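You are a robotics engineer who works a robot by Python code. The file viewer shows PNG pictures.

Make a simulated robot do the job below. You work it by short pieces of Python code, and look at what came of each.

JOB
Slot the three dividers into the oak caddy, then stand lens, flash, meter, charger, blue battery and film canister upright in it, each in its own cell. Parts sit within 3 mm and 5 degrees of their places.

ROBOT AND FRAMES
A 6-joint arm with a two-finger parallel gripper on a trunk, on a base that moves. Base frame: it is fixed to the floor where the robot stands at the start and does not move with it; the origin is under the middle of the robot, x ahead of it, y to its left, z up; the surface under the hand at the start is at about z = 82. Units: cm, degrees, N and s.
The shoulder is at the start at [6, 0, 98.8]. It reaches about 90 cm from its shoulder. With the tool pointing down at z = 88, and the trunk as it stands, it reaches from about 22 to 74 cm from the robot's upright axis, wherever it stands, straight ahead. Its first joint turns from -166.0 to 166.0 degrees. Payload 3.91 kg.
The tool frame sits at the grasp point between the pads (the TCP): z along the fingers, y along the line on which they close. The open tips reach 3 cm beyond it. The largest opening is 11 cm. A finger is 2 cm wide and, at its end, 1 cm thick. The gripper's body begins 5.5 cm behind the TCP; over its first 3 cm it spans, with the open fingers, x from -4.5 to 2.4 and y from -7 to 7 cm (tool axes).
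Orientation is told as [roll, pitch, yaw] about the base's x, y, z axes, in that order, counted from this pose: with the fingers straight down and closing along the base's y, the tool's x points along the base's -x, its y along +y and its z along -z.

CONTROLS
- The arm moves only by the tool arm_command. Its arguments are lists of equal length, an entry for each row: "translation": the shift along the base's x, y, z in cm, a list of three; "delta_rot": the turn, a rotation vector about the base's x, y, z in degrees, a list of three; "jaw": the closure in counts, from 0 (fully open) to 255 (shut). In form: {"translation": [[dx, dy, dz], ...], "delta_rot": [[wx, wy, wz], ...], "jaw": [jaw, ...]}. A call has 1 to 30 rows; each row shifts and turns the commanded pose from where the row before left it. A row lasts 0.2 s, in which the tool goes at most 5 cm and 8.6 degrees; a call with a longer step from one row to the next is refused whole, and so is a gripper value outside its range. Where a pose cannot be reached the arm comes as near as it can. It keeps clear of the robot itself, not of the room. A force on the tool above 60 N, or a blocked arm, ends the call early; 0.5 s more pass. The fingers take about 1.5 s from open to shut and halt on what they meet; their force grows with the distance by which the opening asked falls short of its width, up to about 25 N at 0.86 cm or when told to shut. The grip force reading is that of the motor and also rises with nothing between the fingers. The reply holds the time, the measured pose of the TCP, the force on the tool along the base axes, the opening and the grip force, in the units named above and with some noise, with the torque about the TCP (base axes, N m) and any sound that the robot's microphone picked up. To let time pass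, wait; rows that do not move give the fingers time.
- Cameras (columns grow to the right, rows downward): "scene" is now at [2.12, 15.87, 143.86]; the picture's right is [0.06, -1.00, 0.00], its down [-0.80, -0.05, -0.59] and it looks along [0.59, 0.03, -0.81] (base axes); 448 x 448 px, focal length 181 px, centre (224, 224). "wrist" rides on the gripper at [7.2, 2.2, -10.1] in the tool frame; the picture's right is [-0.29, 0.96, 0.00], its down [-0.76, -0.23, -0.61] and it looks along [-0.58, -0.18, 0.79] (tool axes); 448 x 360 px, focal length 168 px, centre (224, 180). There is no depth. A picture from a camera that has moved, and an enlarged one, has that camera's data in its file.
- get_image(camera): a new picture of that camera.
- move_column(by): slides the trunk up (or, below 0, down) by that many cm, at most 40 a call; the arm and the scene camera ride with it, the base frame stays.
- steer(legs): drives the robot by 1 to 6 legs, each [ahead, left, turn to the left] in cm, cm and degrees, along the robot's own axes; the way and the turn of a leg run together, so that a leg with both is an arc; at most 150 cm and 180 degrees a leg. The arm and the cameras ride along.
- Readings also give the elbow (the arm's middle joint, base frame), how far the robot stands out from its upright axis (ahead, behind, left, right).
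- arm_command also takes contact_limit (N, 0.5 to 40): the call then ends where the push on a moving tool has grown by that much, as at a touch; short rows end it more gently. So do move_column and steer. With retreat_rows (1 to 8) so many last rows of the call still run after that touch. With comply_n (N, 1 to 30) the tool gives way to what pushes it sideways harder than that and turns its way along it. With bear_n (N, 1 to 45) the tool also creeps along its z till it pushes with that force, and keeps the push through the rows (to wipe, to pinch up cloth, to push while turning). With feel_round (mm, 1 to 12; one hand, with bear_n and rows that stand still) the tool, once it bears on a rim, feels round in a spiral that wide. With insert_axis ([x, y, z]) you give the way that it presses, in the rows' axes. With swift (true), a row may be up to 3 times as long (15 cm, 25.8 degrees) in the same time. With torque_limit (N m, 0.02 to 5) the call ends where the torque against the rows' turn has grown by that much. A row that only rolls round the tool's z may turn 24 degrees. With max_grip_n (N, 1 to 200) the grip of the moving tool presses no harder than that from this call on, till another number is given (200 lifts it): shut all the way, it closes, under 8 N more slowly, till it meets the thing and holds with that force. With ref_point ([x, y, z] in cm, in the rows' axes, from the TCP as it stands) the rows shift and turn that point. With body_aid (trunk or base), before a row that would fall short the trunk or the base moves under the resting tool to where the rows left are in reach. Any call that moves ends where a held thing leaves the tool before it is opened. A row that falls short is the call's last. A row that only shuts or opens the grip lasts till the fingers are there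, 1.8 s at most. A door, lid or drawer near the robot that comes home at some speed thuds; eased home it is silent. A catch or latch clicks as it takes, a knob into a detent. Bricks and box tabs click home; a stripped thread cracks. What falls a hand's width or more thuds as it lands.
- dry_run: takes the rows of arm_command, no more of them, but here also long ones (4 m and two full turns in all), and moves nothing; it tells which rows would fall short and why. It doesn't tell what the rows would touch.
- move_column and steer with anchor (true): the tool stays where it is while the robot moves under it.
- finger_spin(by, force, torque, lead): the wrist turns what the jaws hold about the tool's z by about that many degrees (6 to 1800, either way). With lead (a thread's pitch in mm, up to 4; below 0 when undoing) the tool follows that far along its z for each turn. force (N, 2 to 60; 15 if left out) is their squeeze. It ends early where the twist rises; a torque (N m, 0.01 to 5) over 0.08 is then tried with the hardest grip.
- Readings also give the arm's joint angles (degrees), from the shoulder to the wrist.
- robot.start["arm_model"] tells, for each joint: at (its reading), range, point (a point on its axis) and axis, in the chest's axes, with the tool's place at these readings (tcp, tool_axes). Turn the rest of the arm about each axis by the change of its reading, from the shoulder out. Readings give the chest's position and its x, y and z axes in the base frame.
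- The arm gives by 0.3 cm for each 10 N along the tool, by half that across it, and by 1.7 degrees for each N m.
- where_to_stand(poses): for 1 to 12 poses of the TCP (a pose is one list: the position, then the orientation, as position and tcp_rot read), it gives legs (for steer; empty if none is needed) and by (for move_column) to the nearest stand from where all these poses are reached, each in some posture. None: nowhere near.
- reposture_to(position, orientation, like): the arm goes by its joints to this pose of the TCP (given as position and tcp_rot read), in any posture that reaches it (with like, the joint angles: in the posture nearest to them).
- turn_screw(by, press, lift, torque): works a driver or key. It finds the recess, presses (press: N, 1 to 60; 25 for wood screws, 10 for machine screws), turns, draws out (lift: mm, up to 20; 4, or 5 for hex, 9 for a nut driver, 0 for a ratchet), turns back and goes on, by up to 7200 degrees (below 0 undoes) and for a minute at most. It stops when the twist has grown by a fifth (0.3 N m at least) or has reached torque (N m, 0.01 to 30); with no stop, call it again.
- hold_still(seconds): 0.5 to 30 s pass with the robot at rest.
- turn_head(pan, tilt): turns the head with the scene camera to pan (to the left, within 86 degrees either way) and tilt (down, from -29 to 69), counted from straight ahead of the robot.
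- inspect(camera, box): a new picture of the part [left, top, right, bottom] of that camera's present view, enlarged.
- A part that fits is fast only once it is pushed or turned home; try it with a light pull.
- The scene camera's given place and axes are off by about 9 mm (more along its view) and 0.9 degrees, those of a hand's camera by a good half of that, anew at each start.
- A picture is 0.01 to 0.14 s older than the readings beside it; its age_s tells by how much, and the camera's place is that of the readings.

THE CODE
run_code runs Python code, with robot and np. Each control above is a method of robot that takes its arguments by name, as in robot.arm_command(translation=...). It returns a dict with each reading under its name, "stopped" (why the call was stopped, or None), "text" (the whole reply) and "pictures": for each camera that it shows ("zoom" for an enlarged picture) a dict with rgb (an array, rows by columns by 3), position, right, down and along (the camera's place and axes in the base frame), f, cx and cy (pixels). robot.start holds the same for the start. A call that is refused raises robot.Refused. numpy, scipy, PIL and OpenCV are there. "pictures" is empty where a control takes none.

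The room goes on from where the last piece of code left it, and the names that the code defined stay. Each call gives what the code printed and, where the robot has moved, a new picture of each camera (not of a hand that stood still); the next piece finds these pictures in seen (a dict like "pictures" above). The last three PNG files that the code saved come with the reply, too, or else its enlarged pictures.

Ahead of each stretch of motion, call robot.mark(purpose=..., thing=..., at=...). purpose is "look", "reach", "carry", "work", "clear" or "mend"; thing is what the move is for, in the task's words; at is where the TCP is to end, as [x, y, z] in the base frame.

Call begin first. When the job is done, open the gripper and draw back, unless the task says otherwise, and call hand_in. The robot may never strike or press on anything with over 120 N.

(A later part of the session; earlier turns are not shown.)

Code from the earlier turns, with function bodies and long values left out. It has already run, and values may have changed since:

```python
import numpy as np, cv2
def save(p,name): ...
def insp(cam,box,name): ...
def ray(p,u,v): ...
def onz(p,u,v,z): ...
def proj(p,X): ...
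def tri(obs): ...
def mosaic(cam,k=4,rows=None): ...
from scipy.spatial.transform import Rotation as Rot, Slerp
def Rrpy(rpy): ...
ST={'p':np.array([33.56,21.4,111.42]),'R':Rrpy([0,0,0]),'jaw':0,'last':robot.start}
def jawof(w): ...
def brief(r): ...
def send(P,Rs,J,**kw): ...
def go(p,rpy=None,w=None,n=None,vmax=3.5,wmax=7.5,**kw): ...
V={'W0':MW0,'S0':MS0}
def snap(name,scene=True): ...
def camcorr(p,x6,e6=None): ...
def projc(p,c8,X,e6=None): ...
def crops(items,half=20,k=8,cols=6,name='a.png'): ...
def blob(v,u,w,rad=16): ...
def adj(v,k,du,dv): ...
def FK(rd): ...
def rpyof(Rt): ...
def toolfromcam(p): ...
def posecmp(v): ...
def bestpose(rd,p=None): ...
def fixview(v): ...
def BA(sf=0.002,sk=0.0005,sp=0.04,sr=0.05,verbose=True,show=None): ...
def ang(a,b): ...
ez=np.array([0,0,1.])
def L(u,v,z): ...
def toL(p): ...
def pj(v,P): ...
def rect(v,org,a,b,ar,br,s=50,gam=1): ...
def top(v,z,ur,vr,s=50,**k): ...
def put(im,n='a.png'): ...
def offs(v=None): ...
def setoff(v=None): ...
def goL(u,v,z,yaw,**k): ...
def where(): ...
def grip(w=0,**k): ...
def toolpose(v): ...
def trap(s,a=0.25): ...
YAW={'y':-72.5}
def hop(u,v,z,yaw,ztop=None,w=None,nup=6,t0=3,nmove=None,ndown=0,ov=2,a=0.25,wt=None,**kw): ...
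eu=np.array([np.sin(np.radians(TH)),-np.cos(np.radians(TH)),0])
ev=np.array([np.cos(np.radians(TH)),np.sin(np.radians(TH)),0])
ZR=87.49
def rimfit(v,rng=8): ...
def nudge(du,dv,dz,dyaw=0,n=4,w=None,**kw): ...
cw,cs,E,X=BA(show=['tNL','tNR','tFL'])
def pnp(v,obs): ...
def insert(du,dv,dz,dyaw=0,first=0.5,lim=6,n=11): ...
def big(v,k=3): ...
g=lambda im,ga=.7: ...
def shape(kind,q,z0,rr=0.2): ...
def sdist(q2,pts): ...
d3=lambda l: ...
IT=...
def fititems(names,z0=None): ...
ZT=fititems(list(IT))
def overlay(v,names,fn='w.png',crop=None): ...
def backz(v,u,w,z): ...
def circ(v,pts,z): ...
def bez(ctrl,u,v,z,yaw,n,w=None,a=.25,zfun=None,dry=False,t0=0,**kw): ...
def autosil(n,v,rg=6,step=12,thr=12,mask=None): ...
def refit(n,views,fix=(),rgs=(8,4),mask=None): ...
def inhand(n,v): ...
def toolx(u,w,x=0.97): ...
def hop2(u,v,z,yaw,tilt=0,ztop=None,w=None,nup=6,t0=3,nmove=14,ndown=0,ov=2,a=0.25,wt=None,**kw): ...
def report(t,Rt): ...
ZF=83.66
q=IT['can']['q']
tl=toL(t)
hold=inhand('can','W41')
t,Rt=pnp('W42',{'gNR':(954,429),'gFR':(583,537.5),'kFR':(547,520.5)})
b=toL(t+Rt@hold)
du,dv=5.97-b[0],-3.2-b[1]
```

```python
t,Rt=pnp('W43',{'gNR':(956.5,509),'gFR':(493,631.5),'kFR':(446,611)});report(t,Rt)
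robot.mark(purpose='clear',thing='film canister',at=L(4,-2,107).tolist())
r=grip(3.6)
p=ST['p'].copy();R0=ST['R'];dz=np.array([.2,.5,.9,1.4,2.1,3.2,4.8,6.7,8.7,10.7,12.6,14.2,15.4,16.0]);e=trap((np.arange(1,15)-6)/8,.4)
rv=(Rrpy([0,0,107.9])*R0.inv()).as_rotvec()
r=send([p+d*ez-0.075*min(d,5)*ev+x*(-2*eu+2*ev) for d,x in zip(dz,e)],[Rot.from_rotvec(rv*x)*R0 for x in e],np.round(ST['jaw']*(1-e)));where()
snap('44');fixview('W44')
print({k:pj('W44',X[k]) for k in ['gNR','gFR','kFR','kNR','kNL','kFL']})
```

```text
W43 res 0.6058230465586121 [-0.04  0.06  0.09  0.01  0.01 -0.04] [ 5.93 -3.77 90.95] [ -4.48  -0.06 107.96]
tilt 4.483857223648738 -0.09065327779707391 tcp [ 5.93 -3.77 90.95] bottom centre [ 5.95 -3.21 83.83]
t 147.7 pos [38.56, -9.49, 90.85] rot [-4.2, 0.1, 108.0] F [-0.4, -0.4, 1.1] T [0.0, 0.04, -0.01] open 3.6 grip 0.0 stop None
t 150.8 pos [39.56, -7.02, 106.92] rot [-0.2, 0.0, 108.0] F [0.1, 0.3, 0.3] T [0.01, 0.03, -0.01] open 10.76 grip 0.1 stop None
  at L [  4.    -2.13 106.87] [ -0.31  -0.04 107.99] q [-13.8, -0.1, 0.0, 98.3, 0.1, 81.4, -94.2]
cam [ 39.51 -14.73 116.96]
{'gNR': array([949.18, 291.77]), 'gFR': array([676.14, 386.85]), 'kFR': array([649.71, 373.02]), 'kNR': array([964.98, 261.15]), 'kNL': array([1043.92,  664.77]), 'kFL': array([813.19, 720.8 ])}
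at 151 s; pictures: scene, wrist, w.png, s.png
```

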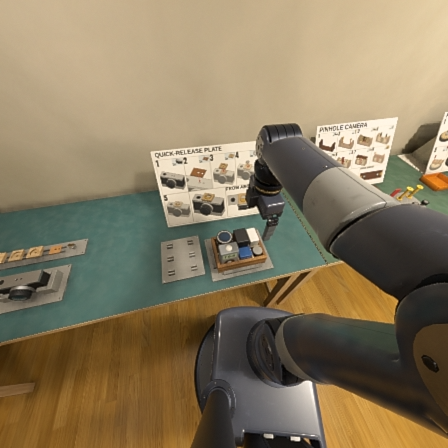

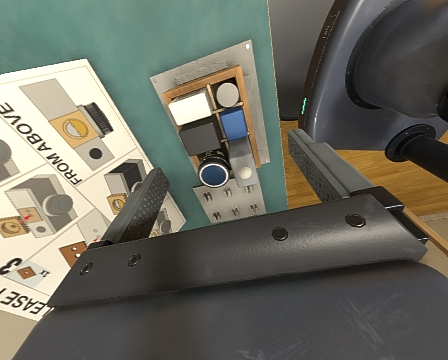

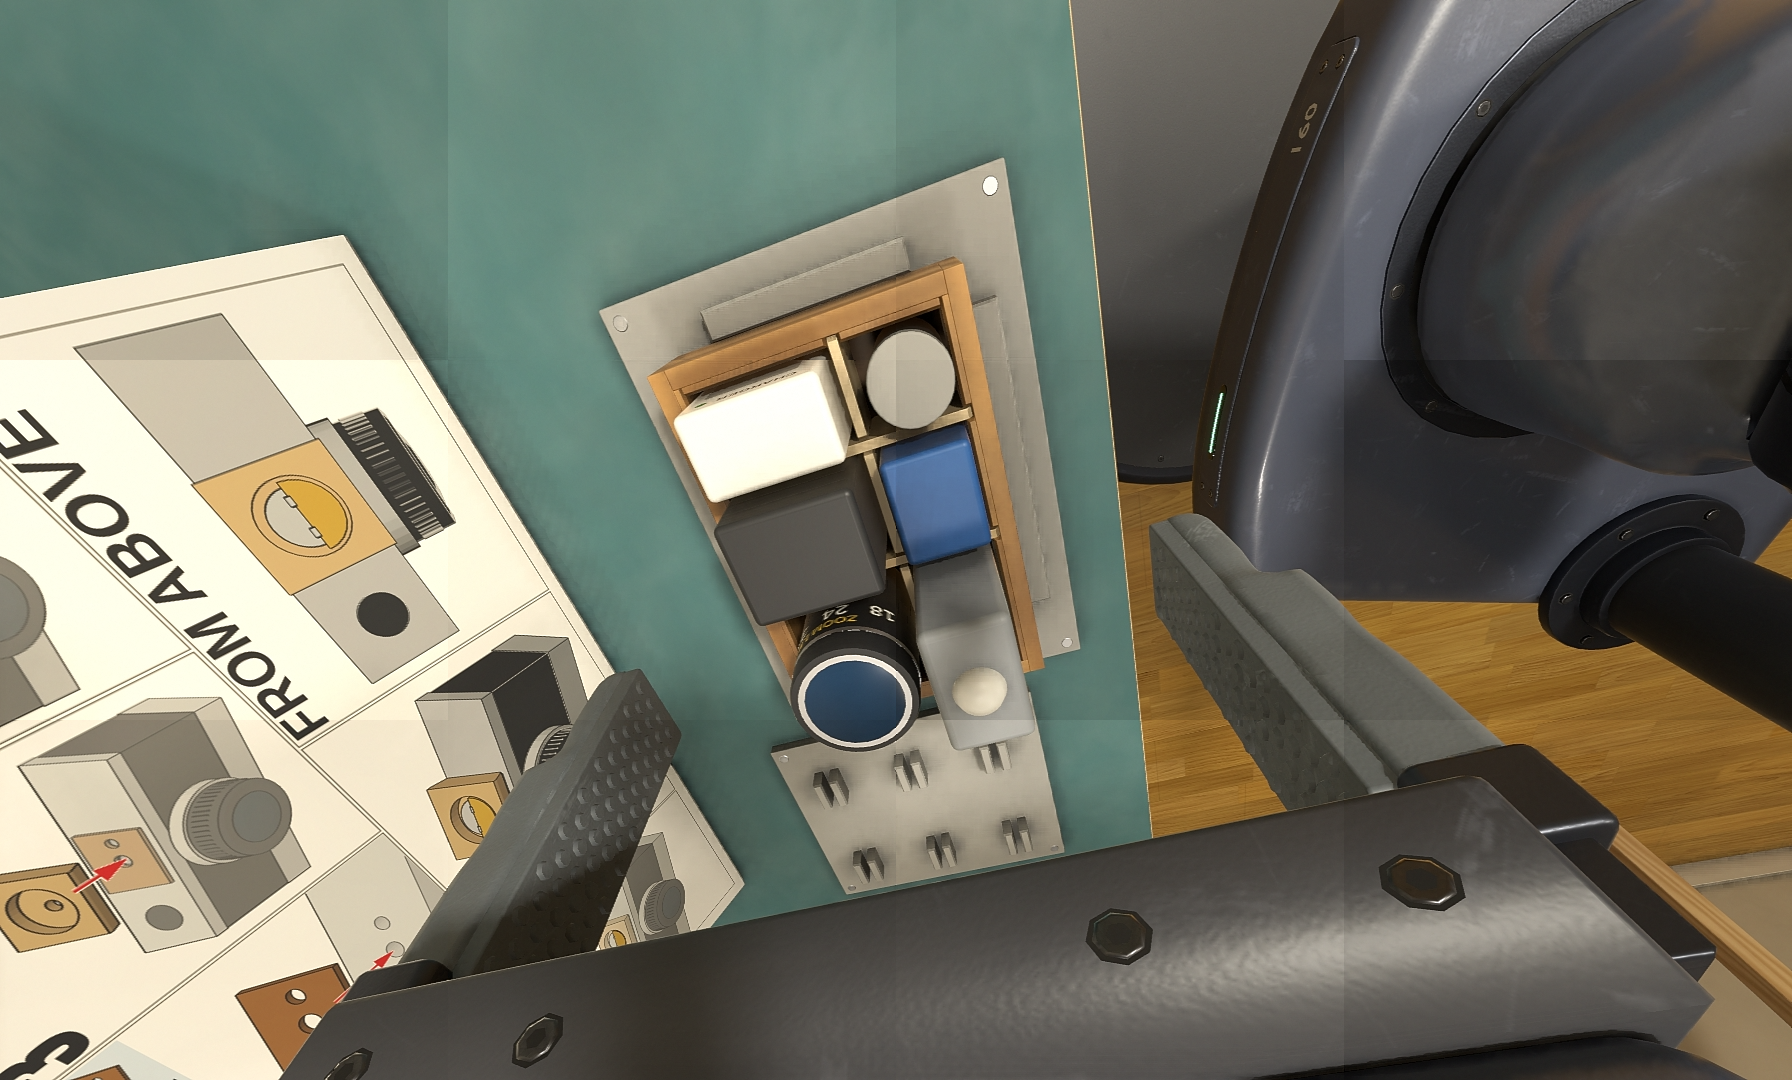

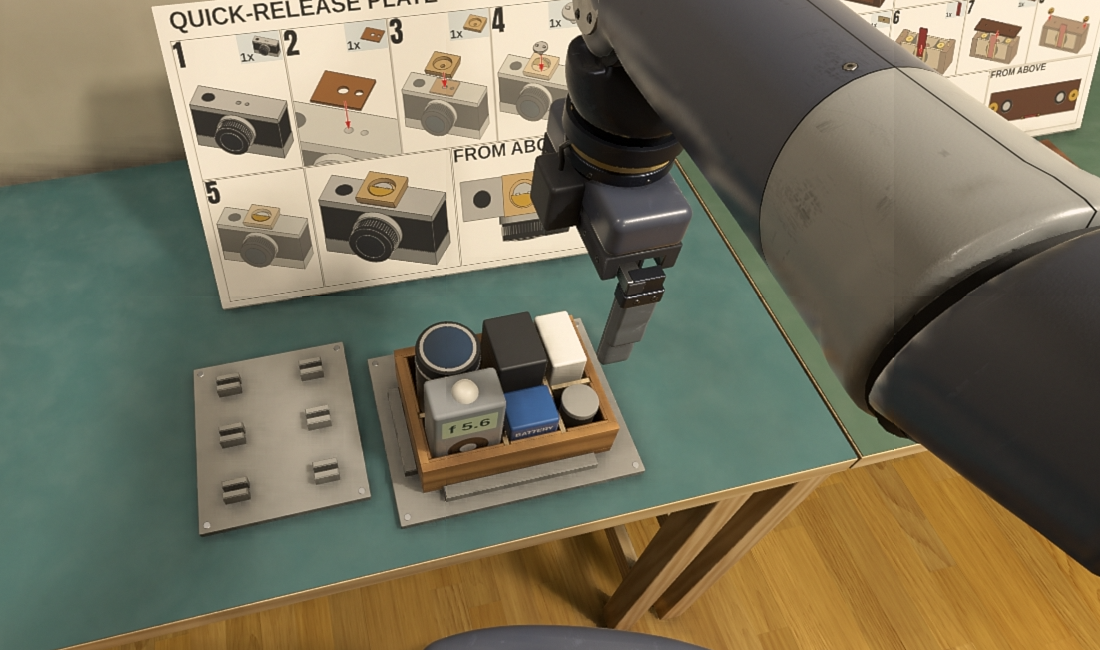

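```python
t,Rt=pnp('W44',{'gNR':(947,294.3),'gFR':(674.5,390),'kFR':(648,376.5),'kNL':(1043.5,666.5)})
IT['can'].update(q=np.array([5.95,-3.2,3.31,5.11]),z0=ZF);IT['lens'].update(q=np.array([-4.65,2.18,5.7,9.02]),z0=ZF)
refit('can',['W44'],fix=(2,3),rgs=(5,3));refit('charger',['W44'],fix=(3,4,5),rgs=(5,3));refit('flash',['W44'],fix=(3,4,5),rgs=(5,3),mask=lambda p:p[1]>505 and p[0]<880)
refit('batt',['W44'],fix=(3,4,5),rgs=(5,3),mask=lambda p:p[1]>450);refit('meter',['W44'],fix=(3,4,5),rgs=(5,3),mask=lambda p:p[1]>590)
c,_=circ('W44',[(798,700),(913,696),(856,654),(855,743)],ZF+9.02);IT['lens']['q'][:2]=c[:2]
C={'lens':(-4.58,2.19),'flash':(1.39,2.19),'charger':(5.97,2.19),'meter':(-4.58,-3.19),'batt':(1.39,-3.19),'can':(5.97,-3.19)}
for n in C:print(n,'off mm',10*(IT[n]['q'][:2]-np.array(C[n])))
overlay('W44',list(C),fn='a.png',crop=(580,140,1120,780))
V['Send']=insp('scene',[200,210,275,285],'b.png');put(big('Send',2),'b.png');overlay('Send',list(C),fn='c.png')
```

```text
W44 res 0.594166810287561 [-0.06 -0.07 -0.05 -0.02  0.02 -0.05] [  4.06  -2.23 106.8 ] [ -0.28  -0.01 107.92]
can [ 5.96 -3.48  3.31  5.11] n 24 med 0.4495121984222763
charger [ 5.88  2.39 90.06  5.66  3.24  6.6 ] n 42 med 0.28980402862276833
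flash [1.38 2.41 0.03 4.44 5.66 7.73] n 21 med 0.12382208029146113
batt [ 1.27 -3.24 91.33  3.64  4.38  5.65] n 22 med 0.6268076838168781
meter [-4.67 -3.22  0.52  6.05  3.66 10.42] n 32 med 0.7019381563142701
lens off mm [-1.04 -0.77]
flash off mm [-0.12  2.16]
charger off mm [-0.9   2.05]
meter off mm [-0.91 -0.28]
batt off mm [-1.24 -0.47]
can off mm [-0.13 -2.94]
at 151 s; pictures: a.png, b.png, c.png
```

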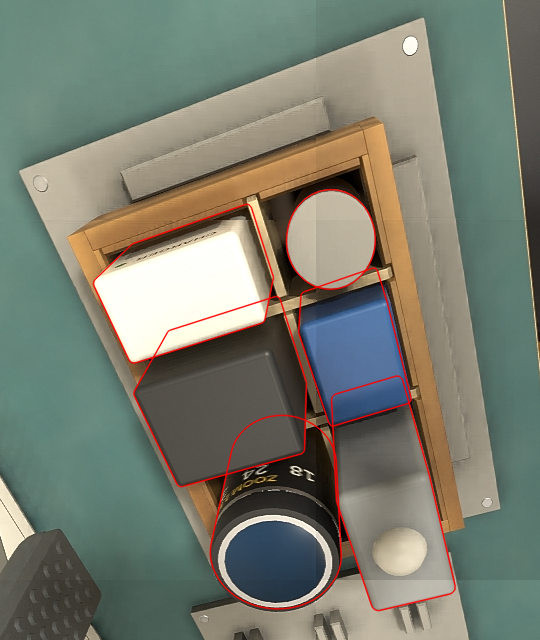

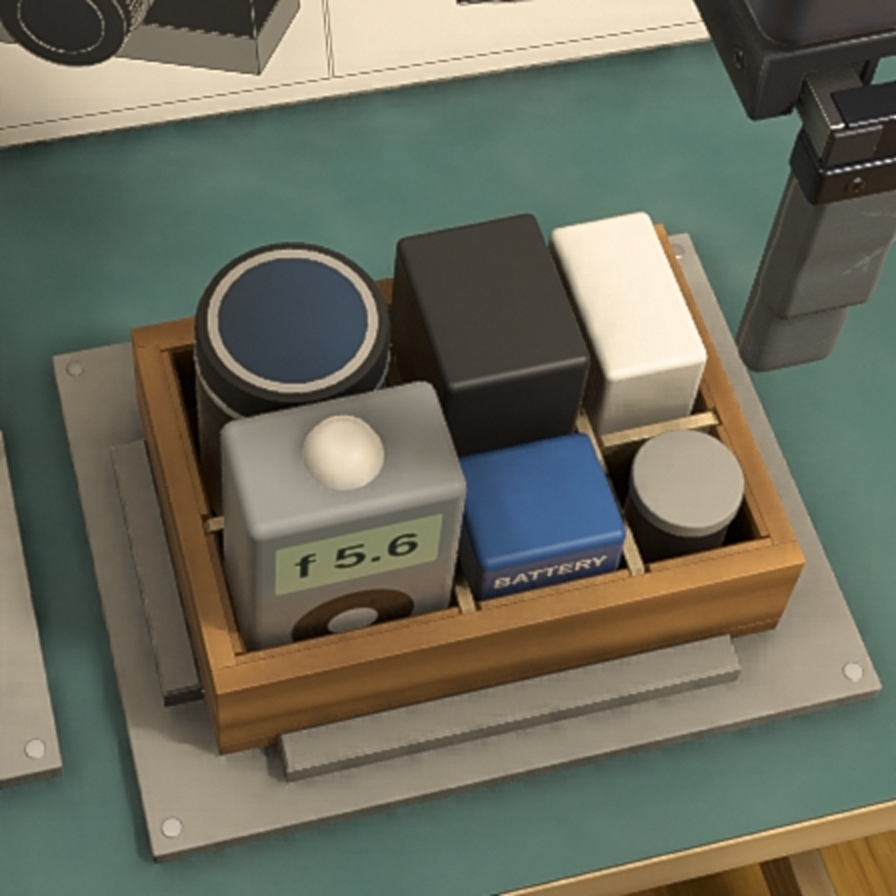

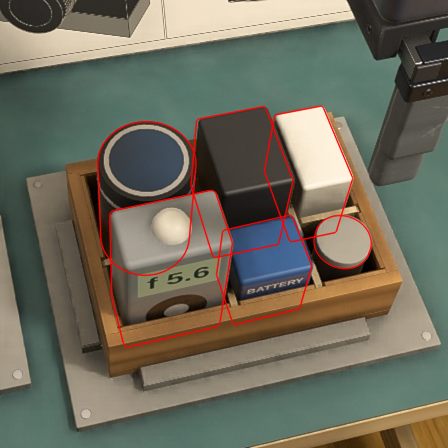

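```python
def zoomview(name,base,box):
    p=robot.inspect(camera='wrist',box=box)['pictures']['zoom']
    for k in ['position','right','down','along']:p[k]=V[base][k]
    V[name]=p;E[name]=E[base];return p
zoomview('Wz44','W44',[188,60,263,120])
put(np.hstack([top('Wz44',z,(2.5,9.5),(-7,1),110,gam=.7) for z in (ZR-0.05,ZF+5.05)]),'a.png')
put(np.hstack([top(v,ZF+6.5,(3,9),(-2,7),70) for v in ('W36','W39','W42','W44')]),'b.png')
put(np.hstack([cv2.resize(V[v]['rgb'][900:1070,920:1080],None,fx=3.5,fy=3.5,interpolation=cv2.INTER_CUBIC) for v in ('S34','S42','S44')]),'c.png')
```

```text
at 151 s; pictures: a.png, b.png, c.png
```

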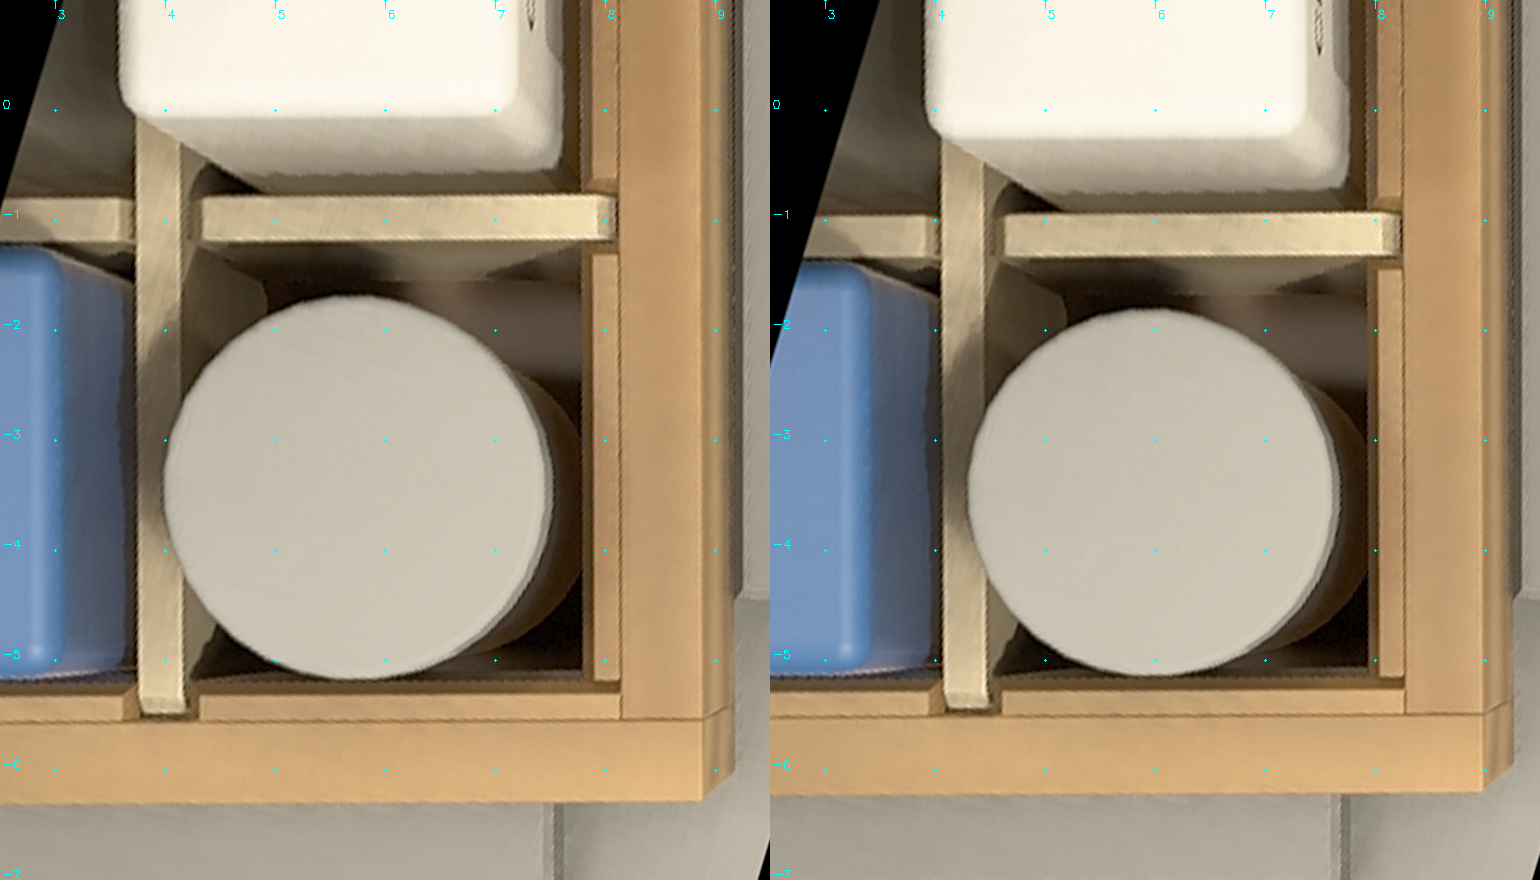

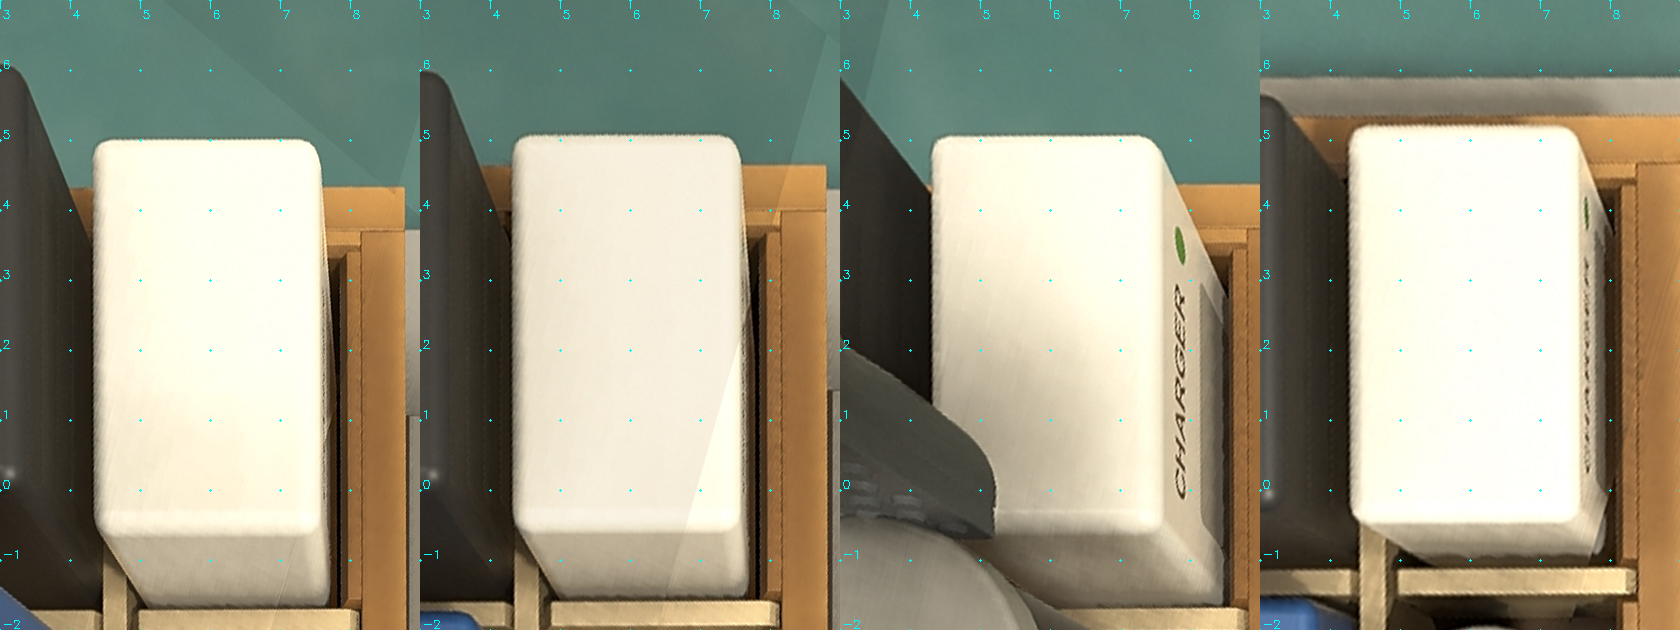

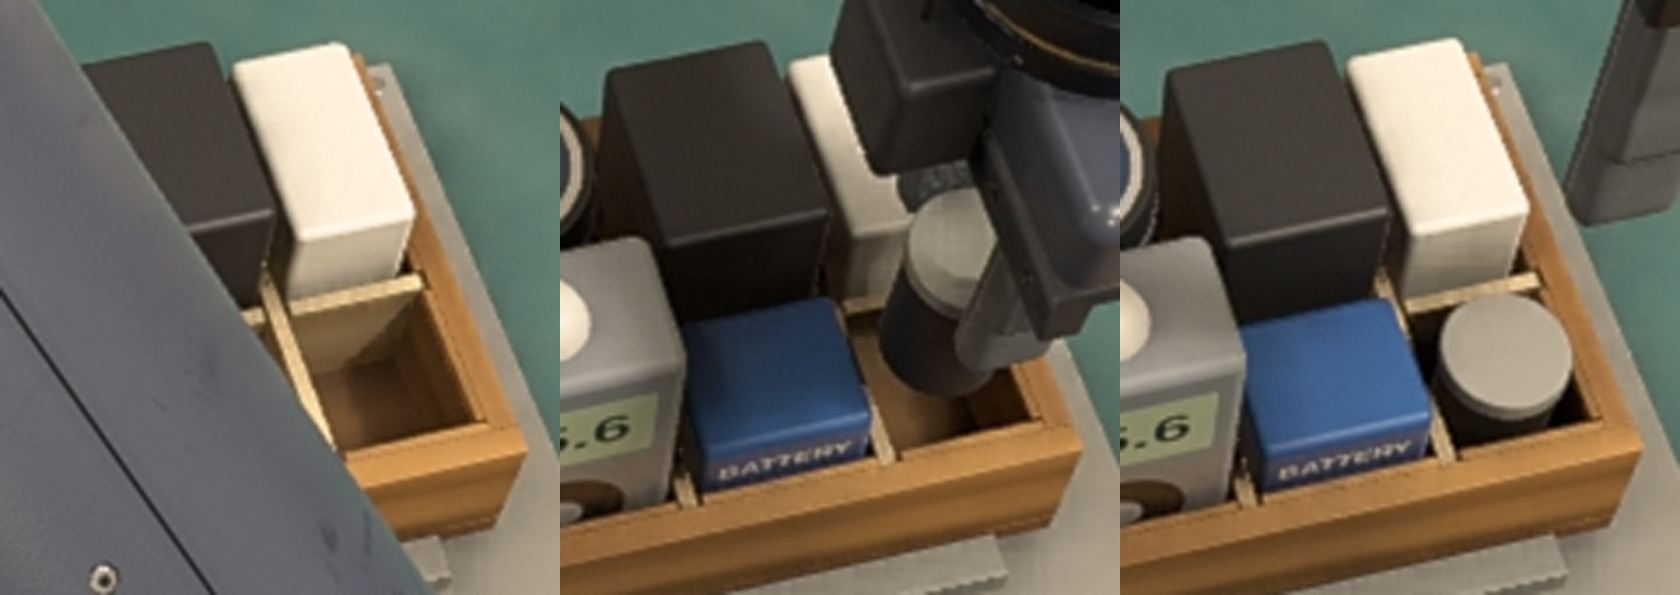

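```python
robot.mark(purpose='mend',thing='film canister',at=L(5.96,-3.3,90.85).tolist())
YAW['y']=107.9
r=hop2(6.05,-3.52,93.8,107.9,tilt=0,nup=1,t0=0,nmove=6,ndown=9,ov=6,w=3.7,wt=(0,7))
snap('45',scene=False);fixview('W45')
print({k:pj('W45',X[k]) for k in ['gNR','gFR','kFR','kNR']})
```

```text
t 153.1 pos [38.75, -9.29, 93.96] rot [-0.1, 0.0, 108.0] F [-0.1, 0.5, -0.2] T [0.01, -0.01, 0.04] open 4.72 grip 0.1 stop None
  at L [ 5.87 -3.52 93.92] [ -0.21  -0.03 107.97] q [-10.0, 7.9, 0.0, 115.0, 0.1, 56.8, -98.0]
cam [ 38.75 -16.92 104.04]
{'gNR': array([944.39, 459.69]), 'gFR': array([530.78, 585.49]), 'kFR': array([487.9 , 567.85]), 'kNR': array([969.49, 416.96])}
at 153 s; pictures: scene, wrist, w.png
```

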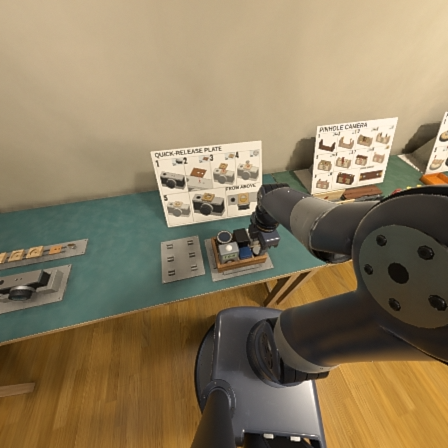

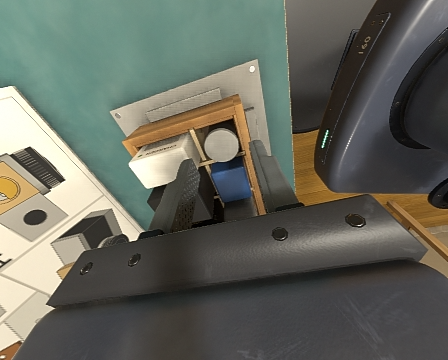

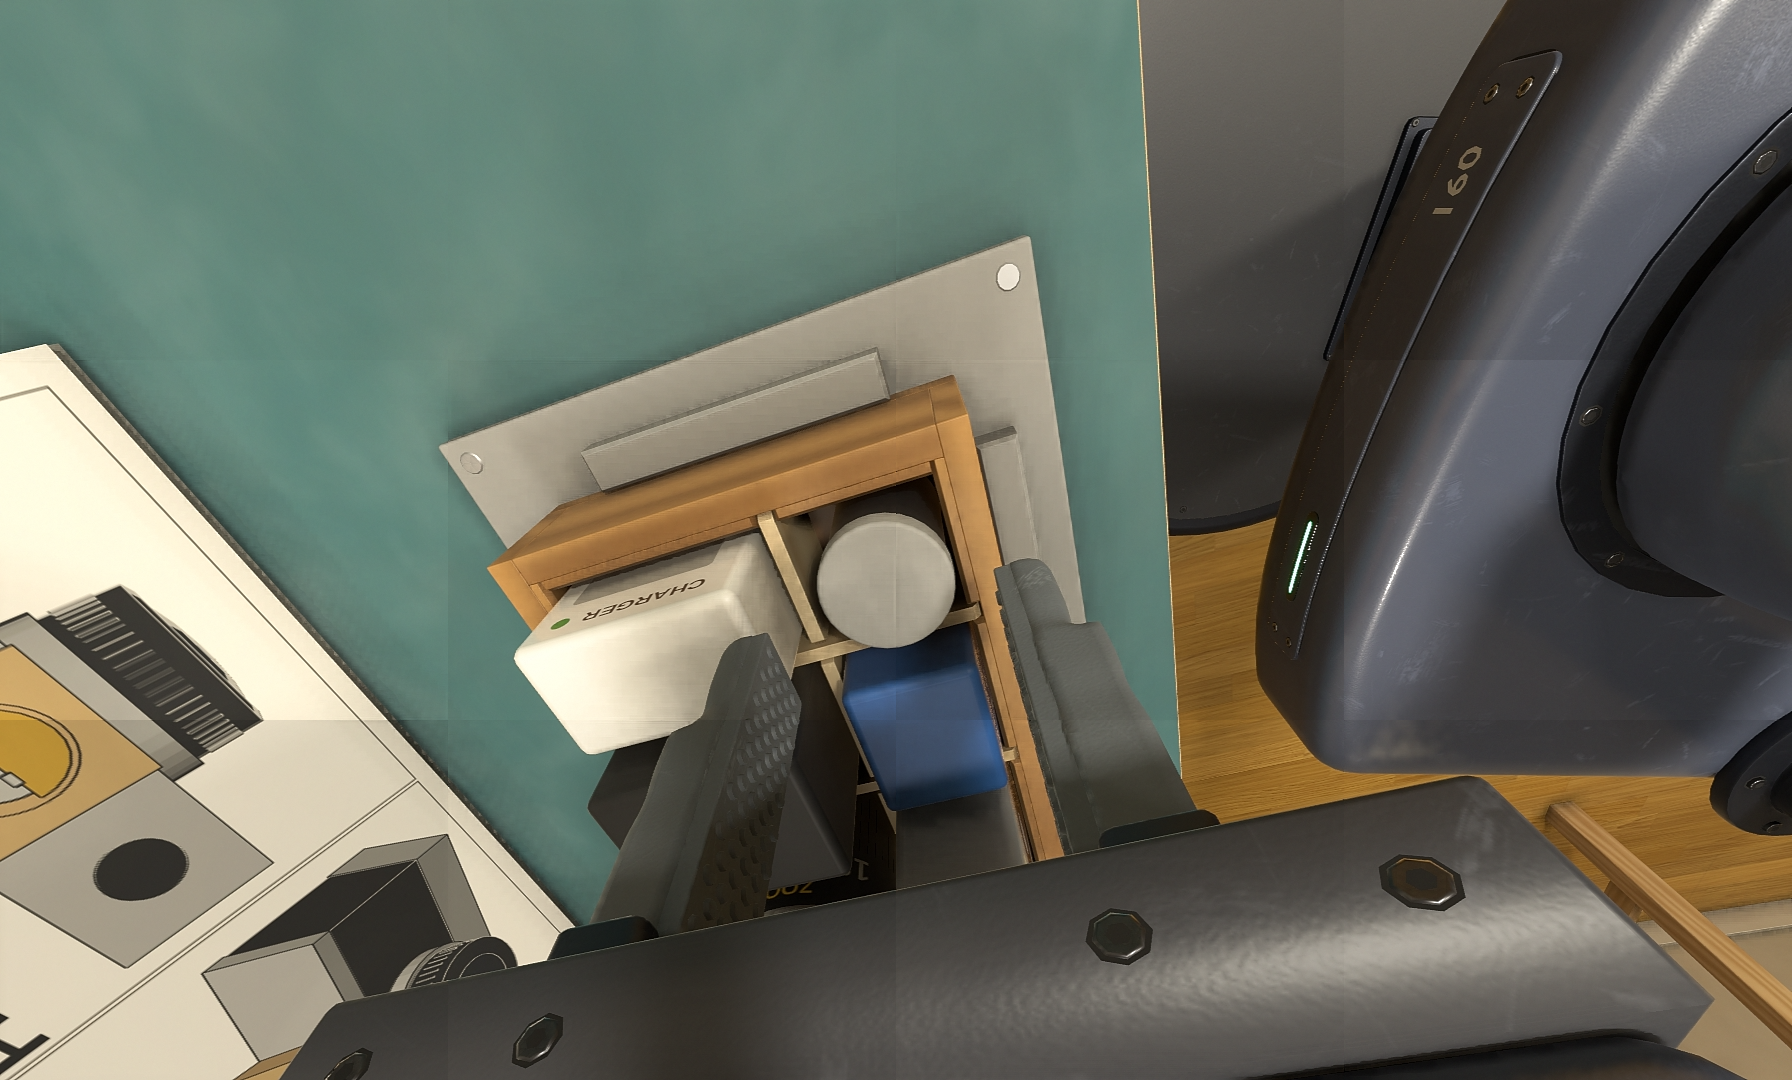

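```python
t,Rt=pnp('W45',{'gNR':(943.3,458),'gFR':(531,585),'kFR':(487,567.3)});print(toL(t+Rt[:,2]*2.7))
refit('can',['W45'],fix=(2,3),rgs=(5,3))
p=insp('wrist',[168,110,280,200],'a.png')
```

```text
W45 res 0.6949503507364625 [-0.02  0.02  0.02  0.    0.01 -0.03] [ 5.84 -3.57 93.93] [ -0.18   0.   107.96]
[ 5.84 -3.56 91.23]
can [ 5.99 -3.48  3.31  5.11] n 36 med 0.23821074489507055
at 153 s; pictures: a.png
```

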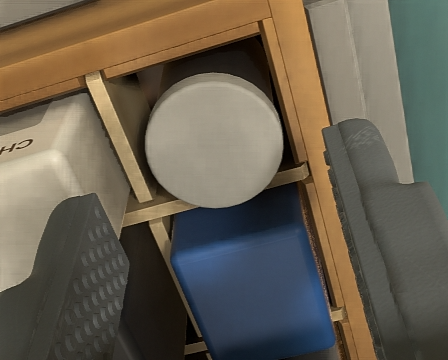

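```python
r=nudge(0.1,-0.03,-0.3,0,n=3)
if abs(r['opening']-3.7)<0.12:
    r=nudge(0,0,90.87-93.63+0.08,0,n=9,contact_limit=3)
snap('46',scene=False);fixview('W46')
print({k:pj('W46',X[k]) for k in ['gNR','gFR','kFR','kNR']})
```

```text
t 153.9 pos [38.81, -9.36, 93.5] rot [-0.1, 0.0, 108.0] F [0.2, 0.0, -0.3] T [0.02, -0.01, 0.01] open 3.66 grip 0.0 stop None
  at L [ 5.95 -3.56 93.53] [ -0.11  -0.04 107.92] q [-9.8, 8.3, 0.0, 115.3, 0.1, 56.3, -98.1]
t 156.2 pos [38.8, -9.48, 90.82] rot [-0.1, 0.0, 108.0] F [0.6, 0.5, 0.5] T [-0.04, 0.01, -0.02] open 3.66 grip 0.1 stop None
  at L [ 6.01 -3.53 90.85] [ -0.15  -0.04 107.97] q [-9.8, 11.8, 0.0, 117.4, 0.1, 50.6, -98.2]
cam [ 38.93 -17.08 100.99]
{'gNR': array([957.26, 513.79]), 'gFR': array([477.38, 652.6 ]), 'kFR': array([426.58, 633.52]), 'kNR': array([987.61, 465.46])}
at 156 s; pictures: scene, wrist, w.png
```

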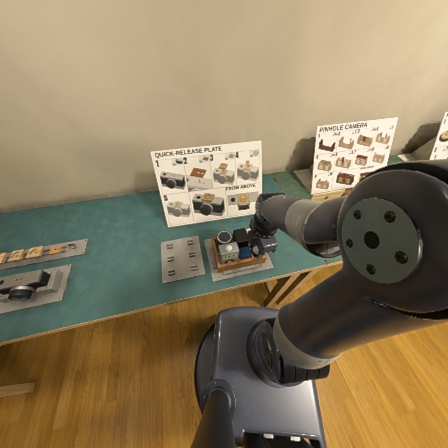

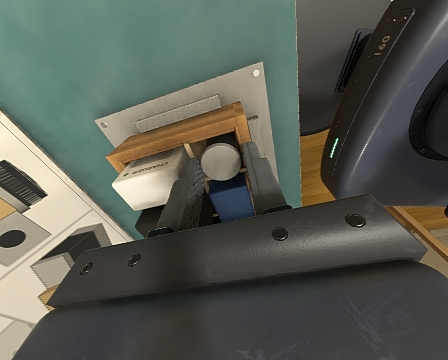

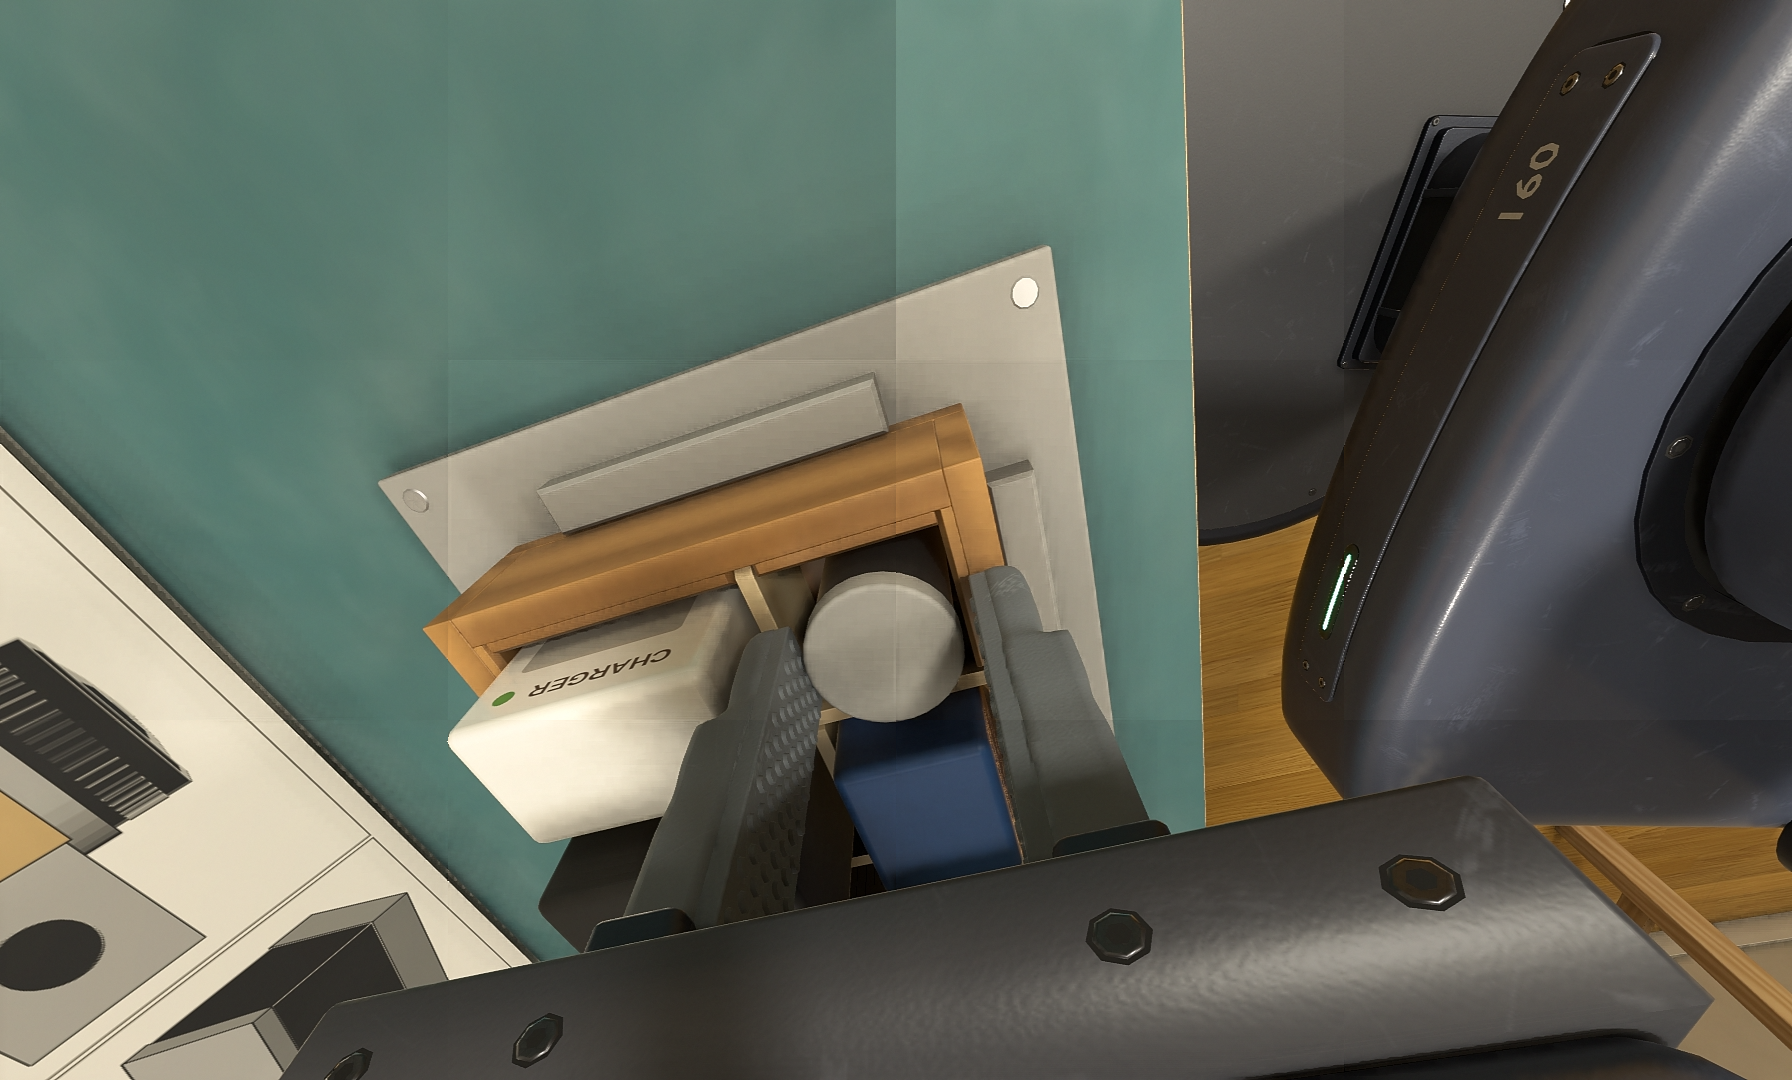

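```python
t,Rt=pnp('W46',{'gNR':(951,506.5),'gFR':(473,649.5),'kFR':(423,629)});tp=toL(t+Rt[:,2]*2.7);print(tp)
r=grip(0,max_grip_n=15)
p=ST['p'].copy();dv=-3.29-tp[1];print(dv)
r=send([p+.1*ez+.2*dv*ev,p+.15*ez+.6*dv*ev,p+.1*ez+.9*dv*ev,p+dv*ev],[ST['R']]*4,[255]*4);where()
snap('47',scene=False);fixview('W47')
print({k:pj('W47',X[k]) for k in ['gNR','gFR','kFR','kNR']})
```

```text
W46 res 1.4072302158913317 [-0.11  0.08  0.08  0.    0.04 -0.09] [ 5.91 -3.6  90.93] [ -0.13   0.   107.89]
[ 5.91 -3.59 88.23]
t 156.9 pos [38.79, -9.47, 90.8] rot [-0.1, 0.0, 108.0] F [-0.4, 0.7, 0.5] T [0.04, -0.03, 0.0] open 3.16 grip 14.6 stop None
0.3019925766807994
t 158.0 pos [39.12, -9.38, 91.01] rot [-0.1, 0.0, 107.9] F [-0.4, -0.3, 0.7] T [-0.01, 0.02, 0.01] open 3.16 grip 14.7 stop None
  at L [ 6.01 -3.23 90.91] [ -0.1   -0.   107.95] q [-9.9, 12.3, 0.0, 116.9, 0.0, 50.7, -98.1]
cam [ 39.   -16.94 100.99]
{'gNR': array([968.47, 508.07]), 'gFR': array([486.38, 648.26]), 'kFR': array([435.64, 629.09]), 'kNR': array([999.35, 459.38])}
at 158 s; pictures: scene, wrist, w.png
```

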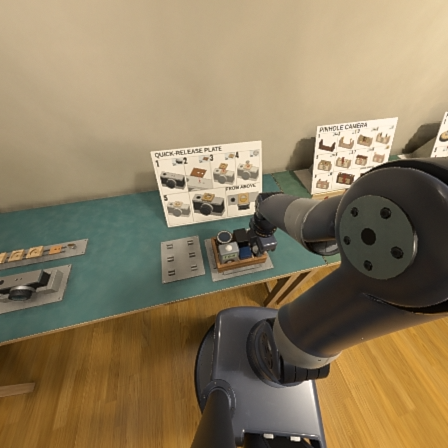

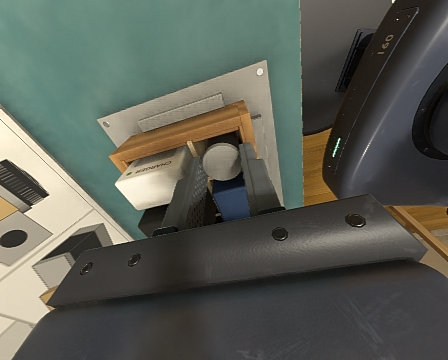

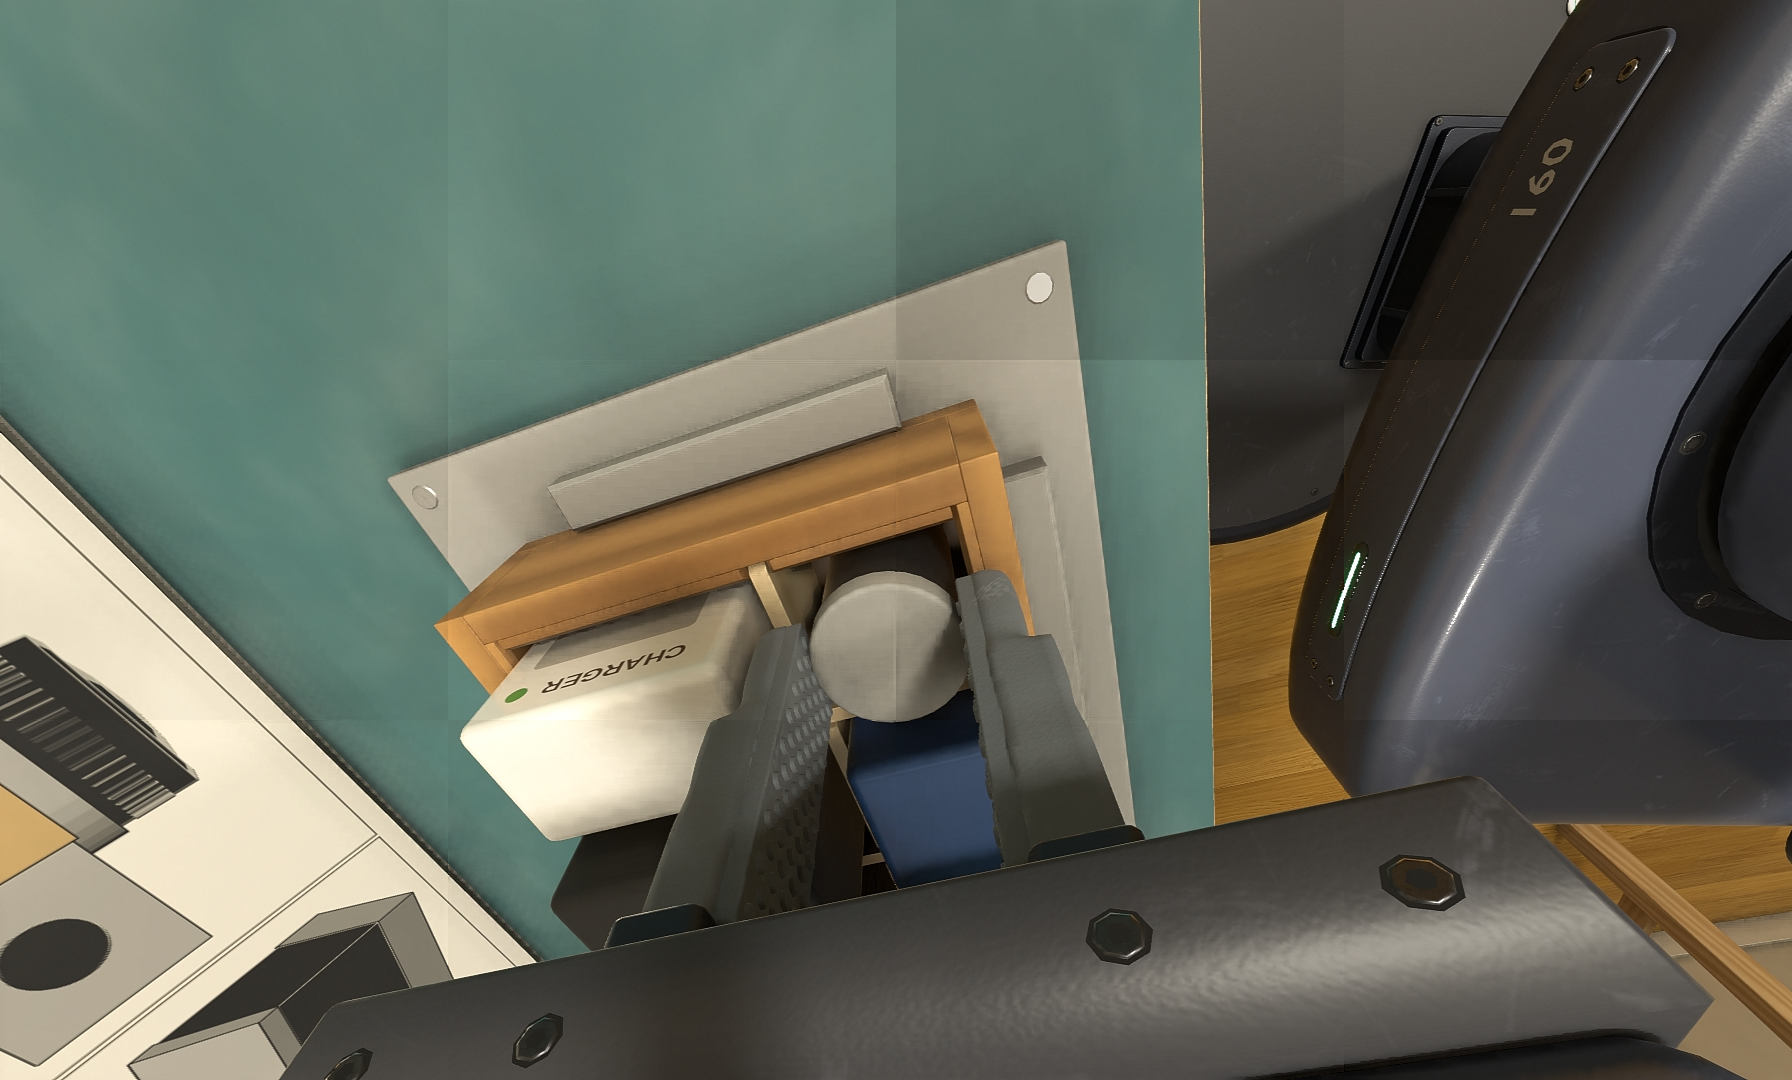

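```python
t,Rt=pnp('W47',{'gNR':(967.5,501),'gFR':(485,645.5),'kFR':(435,625)});print(toL(t+Rt[:,2]*2.7))
robot.mark(purpose='clear',thing='film canister',at=L(6,-3.3,105).tolist())
r=grip(3.55)
p=ST['p'].copy();dz=np.array([.2,.5,.9,1.4,2.1,3.2,4.8,6.7,8.7,10.7,12.3,13.5,14.0]);e=np.clip((np.arange(1,14)-7)/6,0,1)
r=send([p+d*ez-0.05*min(d,2)*ev for d in dz],[ST['R']]*13,np.round(ST['jaw']*(1-e)));where()
snap('48');fixview('W48')
print({k:pj('W48',X[k]) for k in ['gNR','gFR','kFR','kNR','kNL']})
```

```text
W47 res 1.2993326720533105 [-0.02  0.1   0.04  0.    0.03 -0.08] [ 5.9  -3.26 90.93] [ -0.08   0.   107.87]
[ 5.9  -3.26 88.23]
t 158.8 pos [39.0, -9.27, 90.91] rot [-0.1, 0.1, 107.9] F [-0.1, -0.9, -0.1] T [-0.02, -0.04, -0.01] open 3.56 grip 0.0 stop None
t 161.8 pos [39.03, -9.34, 104.99] rot [-0.3, -0.1, 107.9] F [-0.5, -0.3, 0.3] T [-0.05, 0.01, -0.01] open 10.99 grip 0.1 stop None
  at L [  5.97  -3.32 104.94] [ -0.37  -0.13 107.93] q [-9.8, -0.9, 0.0, 102.4, 0.2, 78.1, -98.2]
cam [ 38.93 -16.83 114.99]
{'gNR': array([934.06, 367.5 ]), 'gFR': array([659.77, 457.85]), 'kFR': array([632.92, 444.73]), 'kNR': array([949.66, 338.35]), 'kNL': array([1033.85,  721.13])}
at 162 s; pictures: scene, wrist, w.png, s.png
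```

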